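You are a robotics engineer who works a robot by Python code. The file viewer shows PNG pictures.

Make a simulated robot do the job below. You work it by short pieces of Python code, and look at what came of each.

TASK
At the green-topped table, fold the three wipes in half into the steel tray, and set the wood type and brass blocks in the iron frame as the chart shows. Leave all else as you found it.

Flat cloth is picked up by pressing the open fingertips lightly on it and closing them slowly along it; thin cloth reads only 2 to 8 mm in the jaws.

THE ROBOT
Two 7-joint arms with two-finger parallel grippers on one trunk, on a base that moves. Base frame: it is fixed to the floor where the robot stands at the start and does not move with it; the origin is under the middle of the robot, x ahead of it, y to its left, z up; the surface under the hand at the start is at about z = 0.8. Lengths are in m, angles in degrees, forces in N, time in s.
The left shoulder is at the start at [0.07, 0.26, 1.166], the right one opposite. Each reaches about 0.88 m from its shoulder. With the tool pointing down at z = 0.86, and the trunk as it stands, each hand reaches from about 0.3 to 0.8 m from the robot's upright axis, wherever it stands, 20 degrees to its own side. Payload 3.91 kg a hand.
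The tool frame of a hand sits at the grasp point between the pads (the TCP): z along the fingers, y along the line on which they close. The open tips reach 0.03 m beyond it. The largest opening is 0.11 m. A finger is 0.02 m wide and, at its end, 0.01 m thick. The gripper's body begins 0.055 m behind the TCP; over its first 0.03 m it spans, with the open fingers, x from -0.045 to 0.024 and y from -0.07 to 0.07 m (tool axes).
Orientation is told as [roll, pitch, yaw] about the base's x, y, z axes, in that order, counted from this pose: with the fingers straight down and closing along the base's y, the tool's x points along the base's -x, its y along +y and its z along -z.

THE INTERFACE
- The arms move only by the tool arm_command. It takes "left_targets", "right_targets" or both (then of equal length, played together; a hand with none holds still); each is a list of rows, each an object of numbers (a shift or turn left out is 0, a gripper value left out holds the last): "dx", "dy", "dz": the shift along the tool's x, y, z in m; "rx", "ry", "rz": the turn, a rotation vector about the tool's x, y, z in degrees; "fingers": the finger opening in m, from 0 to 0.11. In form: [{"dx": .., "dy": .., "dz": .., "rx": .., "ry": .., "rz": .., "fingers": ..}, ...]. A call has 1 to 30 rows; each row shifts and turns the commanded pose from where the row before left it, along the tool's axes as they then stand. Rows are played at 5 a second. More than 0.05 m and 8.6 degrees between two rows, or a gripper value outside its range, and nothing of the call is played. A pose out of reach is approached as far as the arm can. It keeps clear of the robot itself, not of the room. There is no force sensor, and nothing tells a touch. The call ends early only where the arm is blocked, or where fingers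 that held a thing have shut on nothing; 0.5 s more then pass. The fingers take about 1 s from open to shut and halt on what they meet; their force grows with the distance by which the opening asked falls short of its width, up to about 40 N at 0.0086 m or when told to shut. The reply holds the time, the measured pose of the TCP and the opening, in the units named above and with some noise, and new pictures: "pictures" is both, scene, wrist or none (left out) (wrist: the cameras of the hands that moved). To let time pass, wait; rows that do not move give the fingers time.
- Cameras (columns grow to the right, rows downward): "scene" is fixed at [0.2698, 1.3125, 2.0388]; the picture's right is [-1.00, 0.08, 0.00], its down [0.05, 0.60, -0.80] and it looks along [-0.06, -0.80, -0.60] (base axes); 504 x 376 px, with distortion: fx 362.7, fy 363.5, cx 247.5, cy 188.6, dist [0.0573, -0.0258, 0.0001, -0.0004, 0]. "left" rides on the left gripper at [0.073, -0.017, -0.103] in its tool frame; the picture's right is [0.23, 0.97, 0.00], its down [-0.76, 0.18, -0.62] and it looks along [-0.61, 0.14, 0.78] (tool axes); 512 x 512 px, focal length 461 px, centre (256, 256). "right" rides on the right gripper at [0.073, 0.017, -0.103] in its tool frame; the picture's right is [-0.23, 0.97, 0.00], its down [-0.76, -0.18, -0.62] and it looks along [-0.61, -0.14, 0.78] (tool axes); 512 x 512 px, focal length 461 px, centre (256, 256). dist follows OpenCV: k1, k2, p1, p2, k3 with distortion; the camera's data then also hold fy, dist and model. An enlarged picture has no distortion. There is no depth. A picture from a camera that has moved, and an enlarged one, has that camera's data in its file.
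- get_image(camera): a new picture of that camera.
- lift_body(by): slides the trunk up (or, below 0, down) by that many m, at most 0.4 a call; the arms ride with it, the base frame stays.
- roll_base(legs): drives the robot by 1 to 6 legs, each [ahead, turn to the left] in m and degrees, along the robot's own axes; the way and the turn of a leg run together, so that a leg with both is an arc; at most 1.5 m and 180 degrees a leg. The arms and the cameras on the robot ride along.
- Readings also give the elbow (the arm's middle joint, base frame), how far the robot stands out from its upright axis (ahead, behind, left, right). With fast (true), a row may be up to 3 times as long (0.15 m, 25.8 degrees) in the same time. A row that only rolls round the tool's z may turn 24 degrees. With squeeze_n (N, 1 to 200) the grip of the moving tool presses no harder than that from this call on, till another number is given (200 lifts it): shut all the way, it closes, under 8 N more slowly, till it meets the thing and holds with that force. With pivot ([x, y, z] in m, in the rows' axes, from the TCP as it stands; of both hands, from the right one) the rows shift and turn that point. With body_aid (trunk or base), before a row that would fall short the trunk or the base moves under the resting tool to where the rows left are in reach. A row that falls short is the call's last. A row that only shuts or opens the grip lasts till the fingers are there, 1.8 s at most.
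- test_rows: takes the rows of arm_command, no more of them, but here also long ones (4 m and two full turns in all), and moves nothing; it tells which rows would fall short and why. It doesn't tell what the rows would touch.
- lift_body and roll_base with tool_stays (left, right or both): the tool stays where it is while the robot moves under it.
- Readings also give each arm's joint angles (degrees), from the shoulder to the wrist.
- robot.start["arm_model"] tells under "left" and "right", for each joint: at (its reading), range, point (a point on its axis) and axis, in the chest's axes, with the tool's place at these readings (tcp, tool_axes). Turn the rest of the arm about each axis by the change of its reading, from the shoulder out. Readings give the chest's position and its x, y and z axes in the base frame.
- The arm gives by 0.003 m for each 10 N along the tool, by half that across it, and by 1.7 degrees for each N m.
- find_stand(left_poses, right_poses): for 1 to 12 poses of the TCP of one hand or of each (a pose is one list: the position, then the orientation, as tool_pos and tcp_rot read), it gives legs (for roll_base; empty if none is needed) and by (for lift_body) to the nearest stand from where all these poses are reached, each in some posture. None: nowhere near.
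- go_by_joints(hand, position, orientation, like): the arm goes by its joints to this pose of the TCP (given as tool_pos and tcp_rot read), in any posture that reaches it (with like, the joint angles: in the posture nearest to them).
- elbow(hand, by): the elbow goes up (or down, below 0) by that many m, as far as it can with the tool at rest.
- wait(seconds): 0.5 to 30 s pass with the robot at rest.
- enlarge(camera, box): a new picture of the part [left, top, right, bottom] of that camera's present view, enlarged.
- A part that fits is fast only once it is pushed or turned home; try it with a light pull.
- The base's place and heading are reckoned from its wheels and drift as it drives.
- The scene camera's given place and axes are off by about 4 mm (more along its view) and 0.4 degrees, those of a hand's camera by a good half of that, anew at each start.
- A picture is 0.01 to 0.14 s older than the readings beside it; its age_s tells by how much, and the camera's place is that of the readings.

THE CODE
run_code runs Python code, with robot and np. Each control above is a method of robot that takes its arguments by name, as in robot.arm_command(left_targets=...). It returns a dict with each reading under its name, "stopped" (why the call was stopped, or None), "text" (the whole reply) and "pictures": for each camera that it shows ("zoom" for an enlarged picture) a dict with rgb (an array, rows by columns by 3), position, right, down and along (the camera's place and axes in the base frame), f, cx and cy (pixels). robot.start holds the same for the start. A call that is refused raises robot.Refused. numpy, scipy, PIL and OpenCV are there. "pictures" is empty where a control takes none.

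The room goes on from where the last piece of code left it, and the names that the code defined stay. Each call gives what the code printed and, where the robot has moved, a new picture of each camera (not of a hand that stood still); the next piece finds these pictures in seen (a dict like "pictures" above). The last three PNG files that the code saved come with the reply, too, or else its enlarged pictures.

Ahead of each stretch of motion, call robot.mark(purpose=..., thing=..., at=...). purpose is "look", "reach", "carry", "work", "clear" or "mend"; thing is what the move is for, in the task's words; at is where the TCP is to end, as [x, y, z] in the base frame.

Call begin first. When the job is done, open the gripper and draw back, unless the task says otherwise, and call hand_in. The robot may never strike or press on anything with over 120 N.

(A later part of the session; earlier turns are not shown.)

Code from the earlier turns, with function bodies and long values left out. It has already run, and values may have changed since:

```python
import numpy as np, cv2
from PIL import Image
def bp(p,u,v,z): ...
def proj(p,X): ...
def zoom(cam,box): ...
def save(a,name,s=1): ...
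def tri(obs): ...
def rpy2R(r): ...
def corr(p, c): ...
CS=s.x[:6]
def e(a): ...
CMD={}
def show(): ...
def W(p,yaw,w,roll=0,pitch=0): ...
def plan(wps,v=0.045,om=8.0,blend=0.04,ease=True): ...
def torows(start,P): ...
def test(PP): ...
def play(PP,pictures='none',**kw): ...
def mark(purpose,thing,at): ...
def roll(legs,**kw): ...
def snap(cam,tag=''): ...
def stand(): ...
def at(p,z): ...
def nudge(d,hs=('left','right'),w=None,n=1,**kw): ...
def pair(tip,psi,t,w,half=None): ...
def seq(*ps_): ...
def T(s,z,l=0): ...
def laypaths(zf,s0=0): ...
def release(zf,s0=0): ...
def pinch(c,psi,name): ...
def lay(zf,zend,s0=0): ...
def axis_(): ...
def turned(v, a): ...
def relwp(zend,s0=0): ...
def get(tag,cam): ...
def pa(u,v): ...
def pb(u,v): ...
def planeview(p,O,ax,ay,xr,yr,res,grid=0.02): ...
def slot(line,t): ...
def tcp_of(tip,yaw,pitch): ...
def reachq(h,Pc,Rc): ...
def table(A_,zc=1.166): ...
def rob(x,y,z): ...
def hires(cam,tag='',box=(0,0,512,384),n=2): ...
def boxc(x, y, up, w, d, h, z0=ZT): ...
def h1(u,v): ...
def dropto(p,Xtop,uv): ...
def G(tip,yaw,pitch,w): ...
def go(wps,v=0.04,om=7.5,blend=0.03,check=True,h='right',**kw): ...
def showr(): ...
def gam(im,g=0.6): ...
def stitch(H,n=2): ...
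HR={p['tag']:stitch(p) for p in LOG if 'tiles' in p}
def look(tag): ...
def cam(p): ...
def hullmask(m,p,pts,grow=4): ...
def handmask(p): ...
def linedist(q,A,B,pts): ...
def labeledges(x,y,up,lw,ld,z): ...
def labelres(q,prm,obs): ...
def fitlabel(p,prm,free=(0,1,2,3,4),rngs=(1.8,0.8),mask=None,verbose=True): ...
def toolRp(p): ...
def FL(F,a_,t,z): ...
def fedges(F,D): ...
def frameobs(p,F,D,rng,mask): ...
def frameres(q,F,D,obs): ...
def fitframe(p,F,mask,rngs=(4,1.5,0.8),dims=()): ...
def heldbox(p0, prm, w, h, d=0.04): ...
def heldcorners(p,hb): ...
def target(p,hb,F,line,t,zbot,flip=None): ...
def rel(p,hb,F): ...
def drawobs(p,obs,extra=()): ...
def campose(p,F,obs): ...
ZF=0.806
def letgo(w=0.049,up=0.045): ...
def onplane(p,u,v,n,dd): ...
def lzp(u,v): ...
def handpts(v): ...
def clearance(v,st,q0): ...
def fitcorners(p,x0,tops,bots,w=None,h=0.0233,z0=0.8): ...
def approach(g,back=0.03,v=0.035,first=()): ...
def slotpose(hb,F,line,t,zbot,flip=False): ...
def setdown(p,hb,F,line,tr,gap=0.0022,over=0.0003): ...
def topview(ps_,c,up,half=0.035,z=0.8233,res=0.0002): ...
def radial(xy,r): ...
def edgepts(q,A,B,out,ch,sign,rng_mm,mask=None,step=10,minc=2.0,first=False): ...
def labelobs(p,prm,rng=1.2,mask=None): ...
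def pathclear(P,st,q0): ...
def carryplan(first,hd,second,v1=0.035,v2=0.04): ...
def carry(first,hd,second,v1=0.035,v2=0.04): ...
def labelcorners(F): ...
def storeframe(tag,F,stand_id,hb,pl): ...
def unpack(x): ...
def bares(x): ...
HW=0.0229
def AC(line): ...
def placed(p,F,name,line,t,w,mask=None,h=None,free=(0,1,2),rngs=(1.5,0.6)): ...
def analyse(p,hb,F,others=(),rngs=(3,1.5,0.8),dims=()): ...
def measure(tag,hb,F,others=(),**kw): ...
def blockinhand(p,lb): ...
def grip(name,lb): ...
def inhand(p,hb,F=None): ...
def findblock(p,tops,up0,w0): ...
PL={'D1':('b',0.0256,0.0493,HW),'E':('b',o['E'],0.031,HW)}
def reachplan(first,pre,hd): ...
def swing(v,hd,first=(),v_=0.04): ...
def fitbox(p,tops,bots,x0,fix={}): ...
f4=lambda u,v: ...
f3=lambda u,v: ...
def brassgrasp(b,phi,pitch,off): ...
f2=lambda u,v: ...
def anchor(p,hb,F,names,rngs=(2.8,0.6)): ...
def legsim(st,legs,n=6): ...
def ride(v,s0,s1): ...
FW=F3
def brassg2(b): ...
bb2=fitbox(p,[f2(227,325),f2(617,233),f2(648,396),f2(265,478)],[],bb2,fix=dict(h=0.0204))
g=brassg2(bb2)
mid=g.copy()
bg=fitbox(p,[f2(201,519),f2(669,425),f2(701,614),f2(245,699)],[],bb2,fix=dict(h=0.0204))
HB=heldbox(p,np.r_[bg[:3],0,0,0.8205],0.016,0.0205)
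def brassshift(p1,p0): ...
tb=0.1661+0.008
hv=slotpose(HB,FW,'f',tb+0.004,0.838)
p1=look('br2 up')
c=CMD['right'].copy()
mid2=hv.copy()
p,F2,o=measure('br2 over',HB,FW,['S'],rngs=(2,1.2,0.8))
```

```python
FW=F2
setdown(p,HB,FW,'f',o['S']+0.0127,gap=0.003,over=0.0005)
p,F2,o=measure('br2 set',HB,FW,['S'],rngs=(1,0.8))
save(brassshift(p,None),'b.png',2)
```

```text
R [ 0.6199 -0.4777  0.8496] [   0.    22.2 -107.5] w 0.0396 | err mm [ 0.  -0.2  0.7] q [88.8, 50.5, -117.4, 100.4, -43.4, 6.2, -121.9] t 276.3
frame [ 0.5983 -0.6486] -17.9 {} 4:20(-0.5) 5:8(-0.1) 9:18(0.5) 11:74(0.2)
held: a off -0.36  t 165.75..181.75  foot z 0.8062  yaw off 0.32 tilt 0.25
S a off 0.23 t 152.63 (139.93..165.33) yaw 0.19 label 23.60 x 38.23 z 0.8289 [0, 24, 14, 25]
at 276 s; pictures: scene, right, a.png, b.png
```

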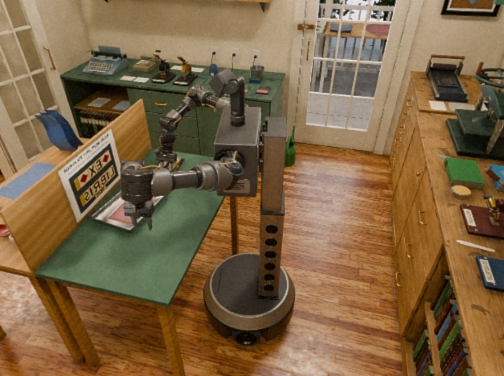

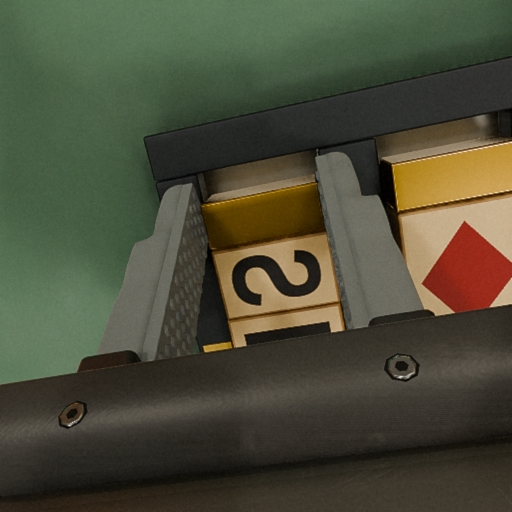

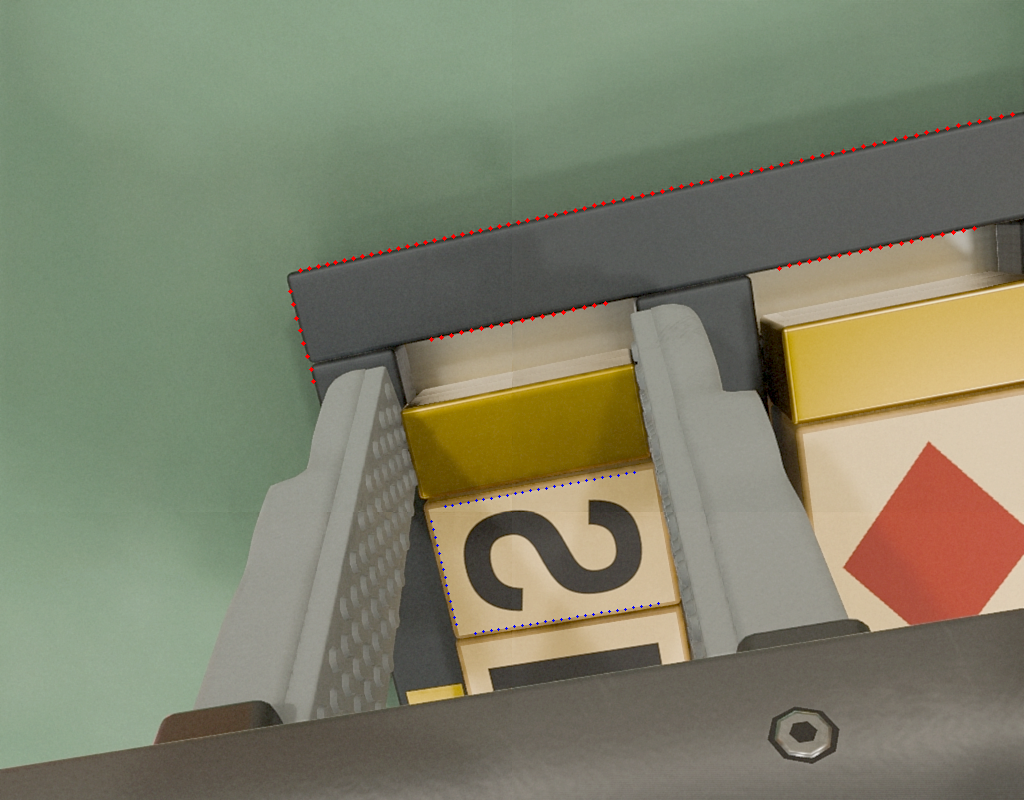

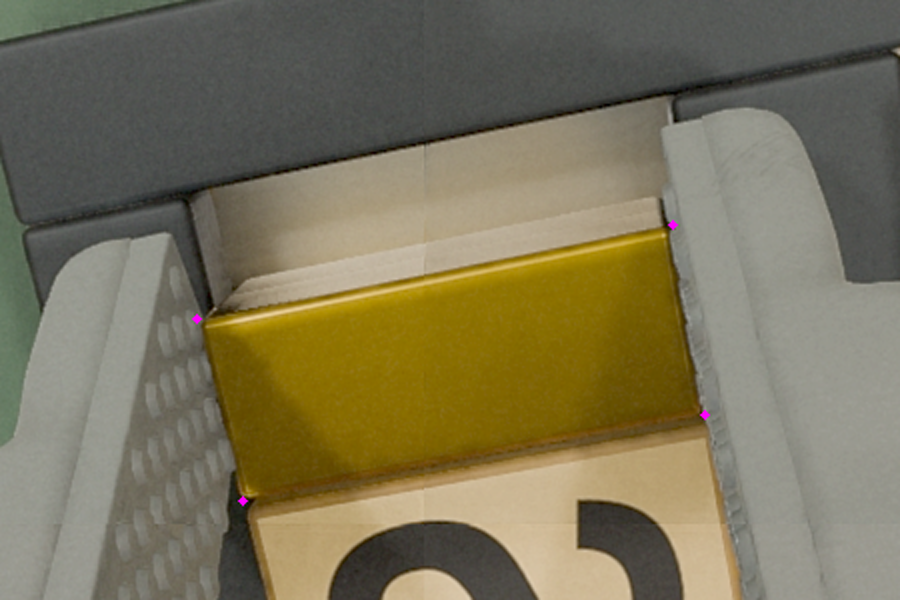

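```python
PL['br2']=('f',0.1742,0.016,0.0205)
end=W([0.555,-0.44,1.0],252,0.11)
mark('clear','second brass block',end)
b=letgo(up=0.04)
go([b,end],v=[0.02,0.035],blend=0.025);showr()
p=look('final')
F2,_=analyse(p,None,FW,[],rngs=(3,1.5,0.8))
for n in('D1','E','X','D2','L','I2','B','R','I1','S'):
    line,t,w,h=PL[n];placed(p,F2,n,line,t,w,mask=handmask(p),rngs=(1.5,0.6))
v=planeview(cam(p),FL(F2,0,0,ZF+HW),-e(F2[2]+90),e(F2[2]),(-0.22,0.03),(-0.08,0.08),0.00022,0);save(v,'a.png')
z=zoom('scene',[140,145,196,187]);save(z['rgb'],'b.png',2)
z=zoom('scene',[86,176,170,239]);save(z['rgb'],'c.png',2)
```

```text
R [ 0.5552 -0.4409  0.9998] [   0.     0.2 -107.9] w 0.1101 | err mm [ 0.2 -0.9 -0.2] q [112.3, 40.7, -114.9, 125.9, -72.0, 7.9, -87.6] t 278.8
frame [ 0.599  -0.6479] -17.78 {} 9:11(0.1) 12:18(0.0) 14:3(0.9) 15:3(2.0)
D1 a off -0.50 t 25.50 (0.85..50.15) yaw -0.12 label 47.50 x 38.23 z 0.8289 [0, 2, 4, 0]
E a off 0.00 t 65.70 (50.20..81.20) yaw 0.00 label 29.20 x 38.23 z 0.8289 [0, 0, 0, 0]
X a off -0.01 t 99.20 (80.70..117.70) yaw -1.41 label 35.20 x 38.23 z 0.8289 [0, 0, 0, 9]
D2 a off 0.15 t 141.94 (117.29..166.59) yaw -0.20 label 47.50 x 38.23 z 0.8289 [0, 9, 15, 10]
L a off -0.09 t 15.13 (1.13..29.13) yaw -0.10 label 26.20 x 38.23 z 0.8289 [5, 10, 0, 11]
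I2 a off -0.43 t 38.51 (29.01..48.01) yaw 0.28 label 17.20 x 38.23 z 0.8289 [4, 11, 3, 11]
B a off 0.30 t 64.69 (47.69..81.69) yaw -0.27 label 32.20 x 38.23 z 0.8289 [8, 11, 0, 12]
R a off -0.52 t 101.20 (81.45..120.95) yaw -0.13 label 37.70 x 38.23 z 0.8289 [0, 12, 7, 13]
I1 a off -0.26 t 130.33 (120.83..139.83) yaw -0.04 label 17.20 x 38.23 z 0.8289 [4, 13, 5, 14]
S a off -0.04 t 152.52 (139.82..165.22) yaw -0.11 label 23.60 x 38.23 z 0.8289 [8, 14, 8, 15]
at 279 s; pictures: scene, right, a.png, b.png, c.png
```

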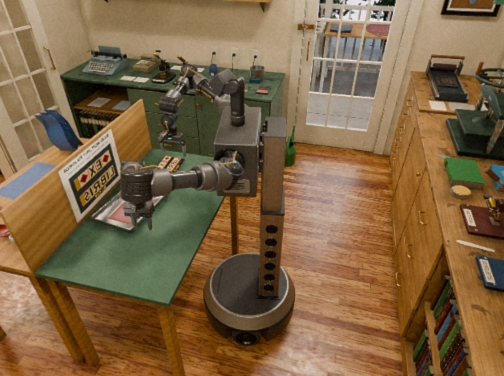

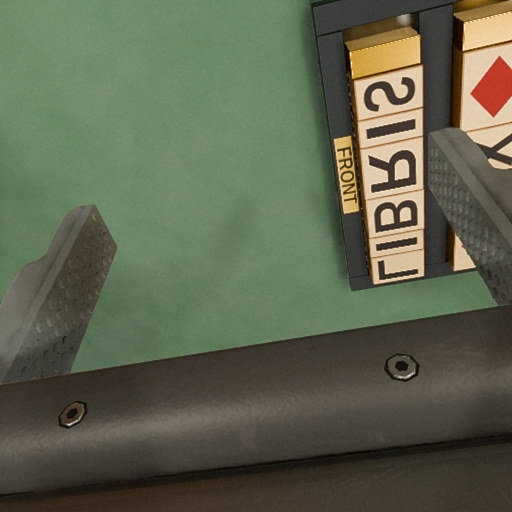

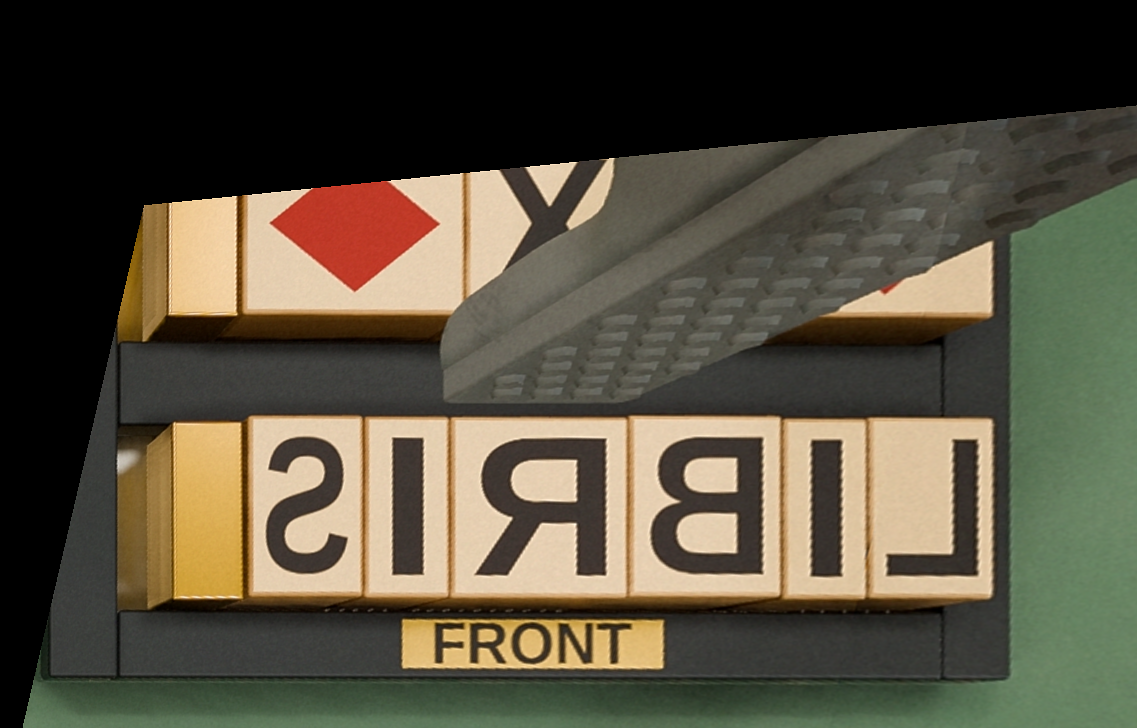

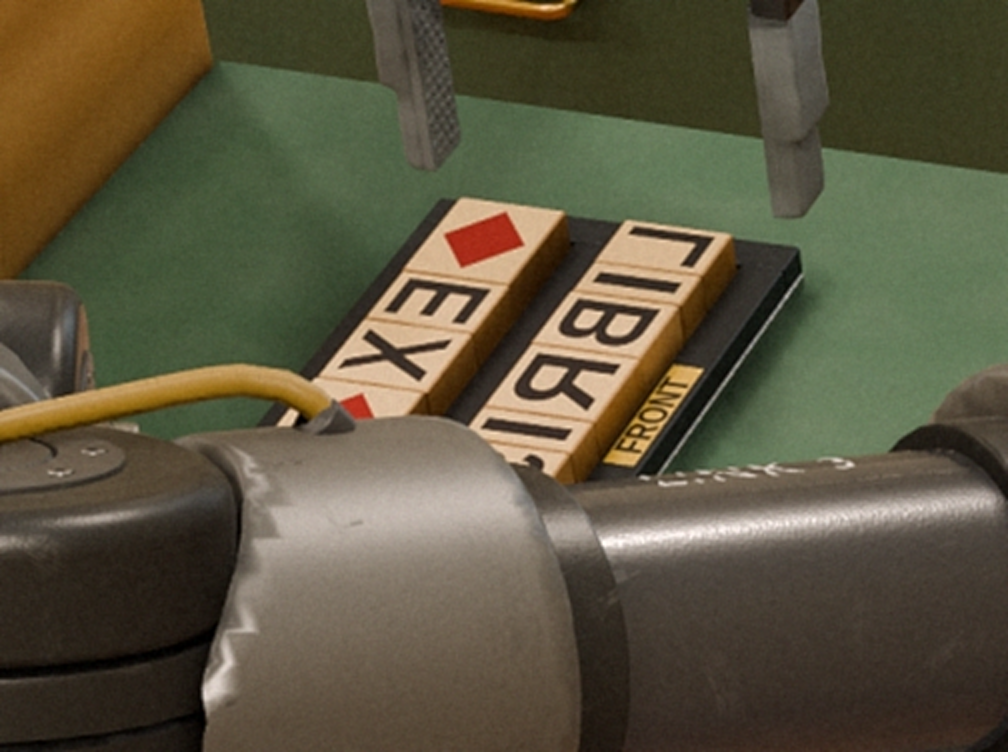

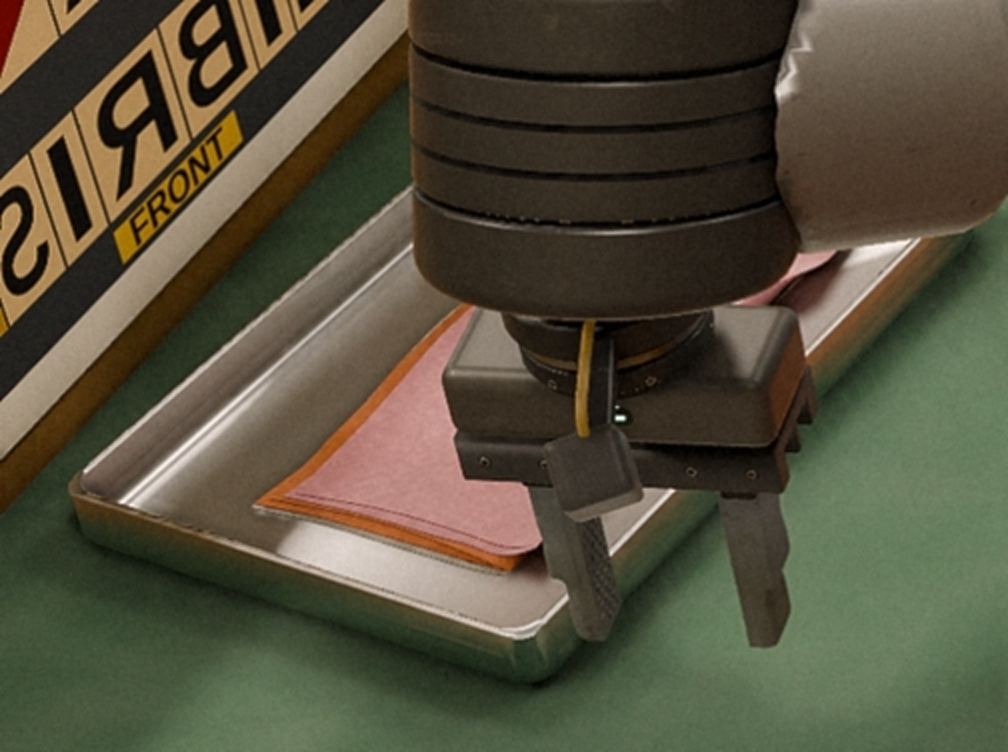

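```python
import glob,os
save(gam(HR['pre1']['rgb'][380:720,560:1024],0.8),'a.png',2)
fs=sorted(glob.glob('*_zoom.png'));print(len(fs),fs[:3],fs[-3:])
cands=[]
for f in fs:
    im=Image.open(f)
    if im.size==(504,376):
        a_=np.array(im.convert('RGB')).astype(int);m=(a_[...,0]>140)&(a_[...,0]-a_[...,1]>35)&(abs(a_[...,2]-a_[...,1])<18)
        cands.append((f,int(m.sum())))
print(cands[-22:])
zl_=dict(zoom('left',[340,240,512,412]));save(zl_['rgb'],'b.png')
```

```text
0 [] []
[]
at 279 s; pictures: a.png, b.png
```

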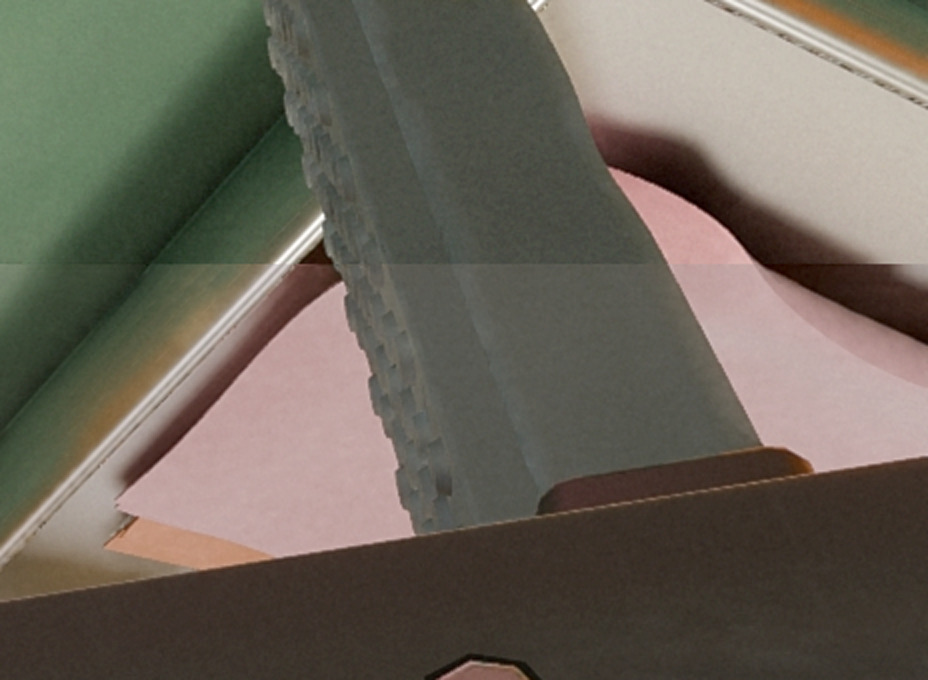

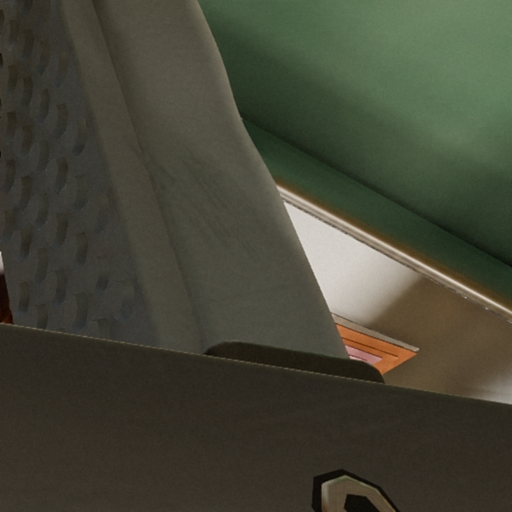

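```python
zs=corr(dict(zoom('scene',[80,170,176,242])),CS)
S_=np.array([(527,545),(560,505),(620,432),(660,385),(700,345),(745,308),(790,290),(815,258)])/2
q=cam(HR['pre1'])
def dist_poly(u,Pl):
    return min(np.linalg.norm(u-(a+np.clip((u-a)@(b-a)/((b-a)@(b-a)),0,1)*(b-a))) for a,b in zip(Pl[:-1],Pl[1:]))
for uv in[(865,463),(920,492),(940,512),(985,533),(1023,552)]:
    zs_=np.arange(0.80,0.86,0.0005);d=[dist_poly(proj(zs,bp(q,*uv,z_)),S_) for z_ in zs_]
    print(uv,'z %.4f'%zs_[np.argmin(d)],round(min(d),1),bp(q,*uv,zs_[np.argmin(d)]).round(3))
print('corner',tri([(q,618,632),(zs,614/2,209/2)]))
```

```text
(865, 463) z 0.8260 0.4 [ 0.641 -0.276  0.826]
(920, 492) z 0.8225 0.0 [ 0.658 -0.251  0.822]
(940, 512) z 0.8250 0.1 [ 0.665 -0.243  0.825]
(985, 533) z 0.8330 0.1 [ 0.667 -0.23   0.833]
(1023, 552) z 0.8385 0.0 [ 0.67  -0.218  0.838]
corner (array([ 0.75471771, -0.3422413 ,  0.81122524]), [array([-3.2,  8.9]), array([2.5, 2.8])])
at 279 s; pictures: 638_zoom.png
```

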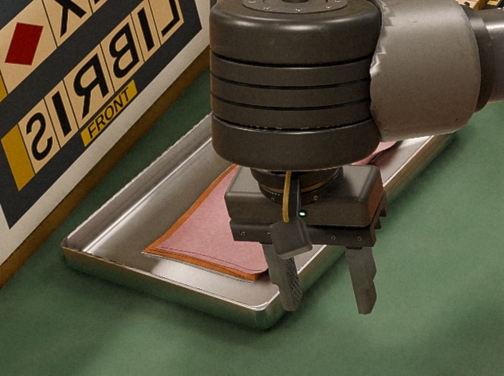

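```python
im=cv2.resize(gam(HR['pre1']['rgb'][380:620,800:1024],0.7),None,fx=4,fy=4,interpolation=cv2.INTER_CUBIC)
sil=[(865,463),(895,475),(920,492),(940,512),(985,533),(1023,552)]
for z_,col in((0.810,(255,0,0)),(0.818,(0,160,0)),(0.826,(0,0,255)),(0.835,(255,0,255))):
    pts=[]
    for uv in sil:
        X=bp(q,*uv,z_);X[2]=2*0.803-z_;pts.append((proj(q,X)-[800,380])*4)
    cv2.polylines(im,[np.array(pts).round().astype(np.int32)],False,col,1)
save(im,'a.png')
pl_=get('left blocks','left');save(pl_['rgb'][215:360,130:380],'b.png',4)
print(os.listdir('.')[:20],os.listdir('..'))
```

```text
['now.json', '.link', '.new', 'a.png', '.mark', 'c.png', '.shown', 'd.png', 'e.png', 'chart.png', 'printed.txt', 'pics', 'o.png', 'b.png'] ['start0']
at 279 s; pictures: a.png, b.png
```

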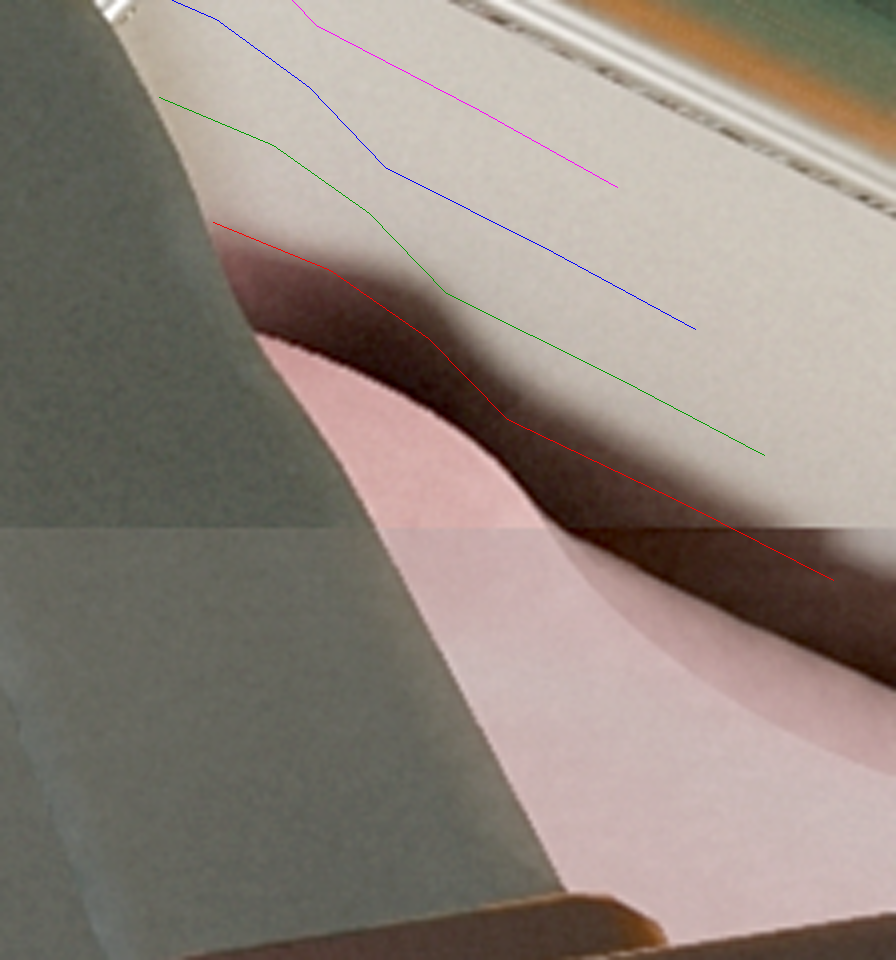

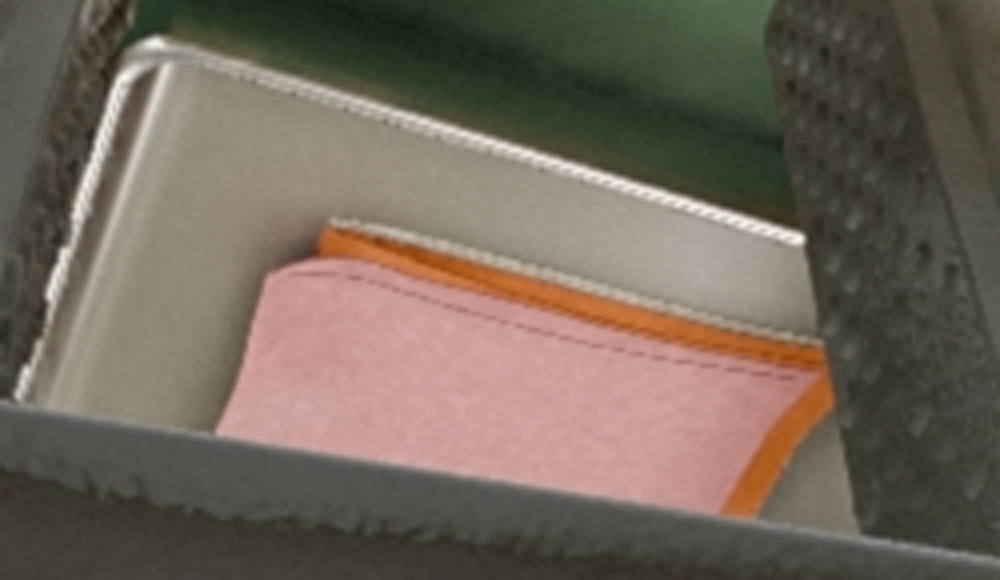

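Request:
hand_in()

```text
Handed in.
```

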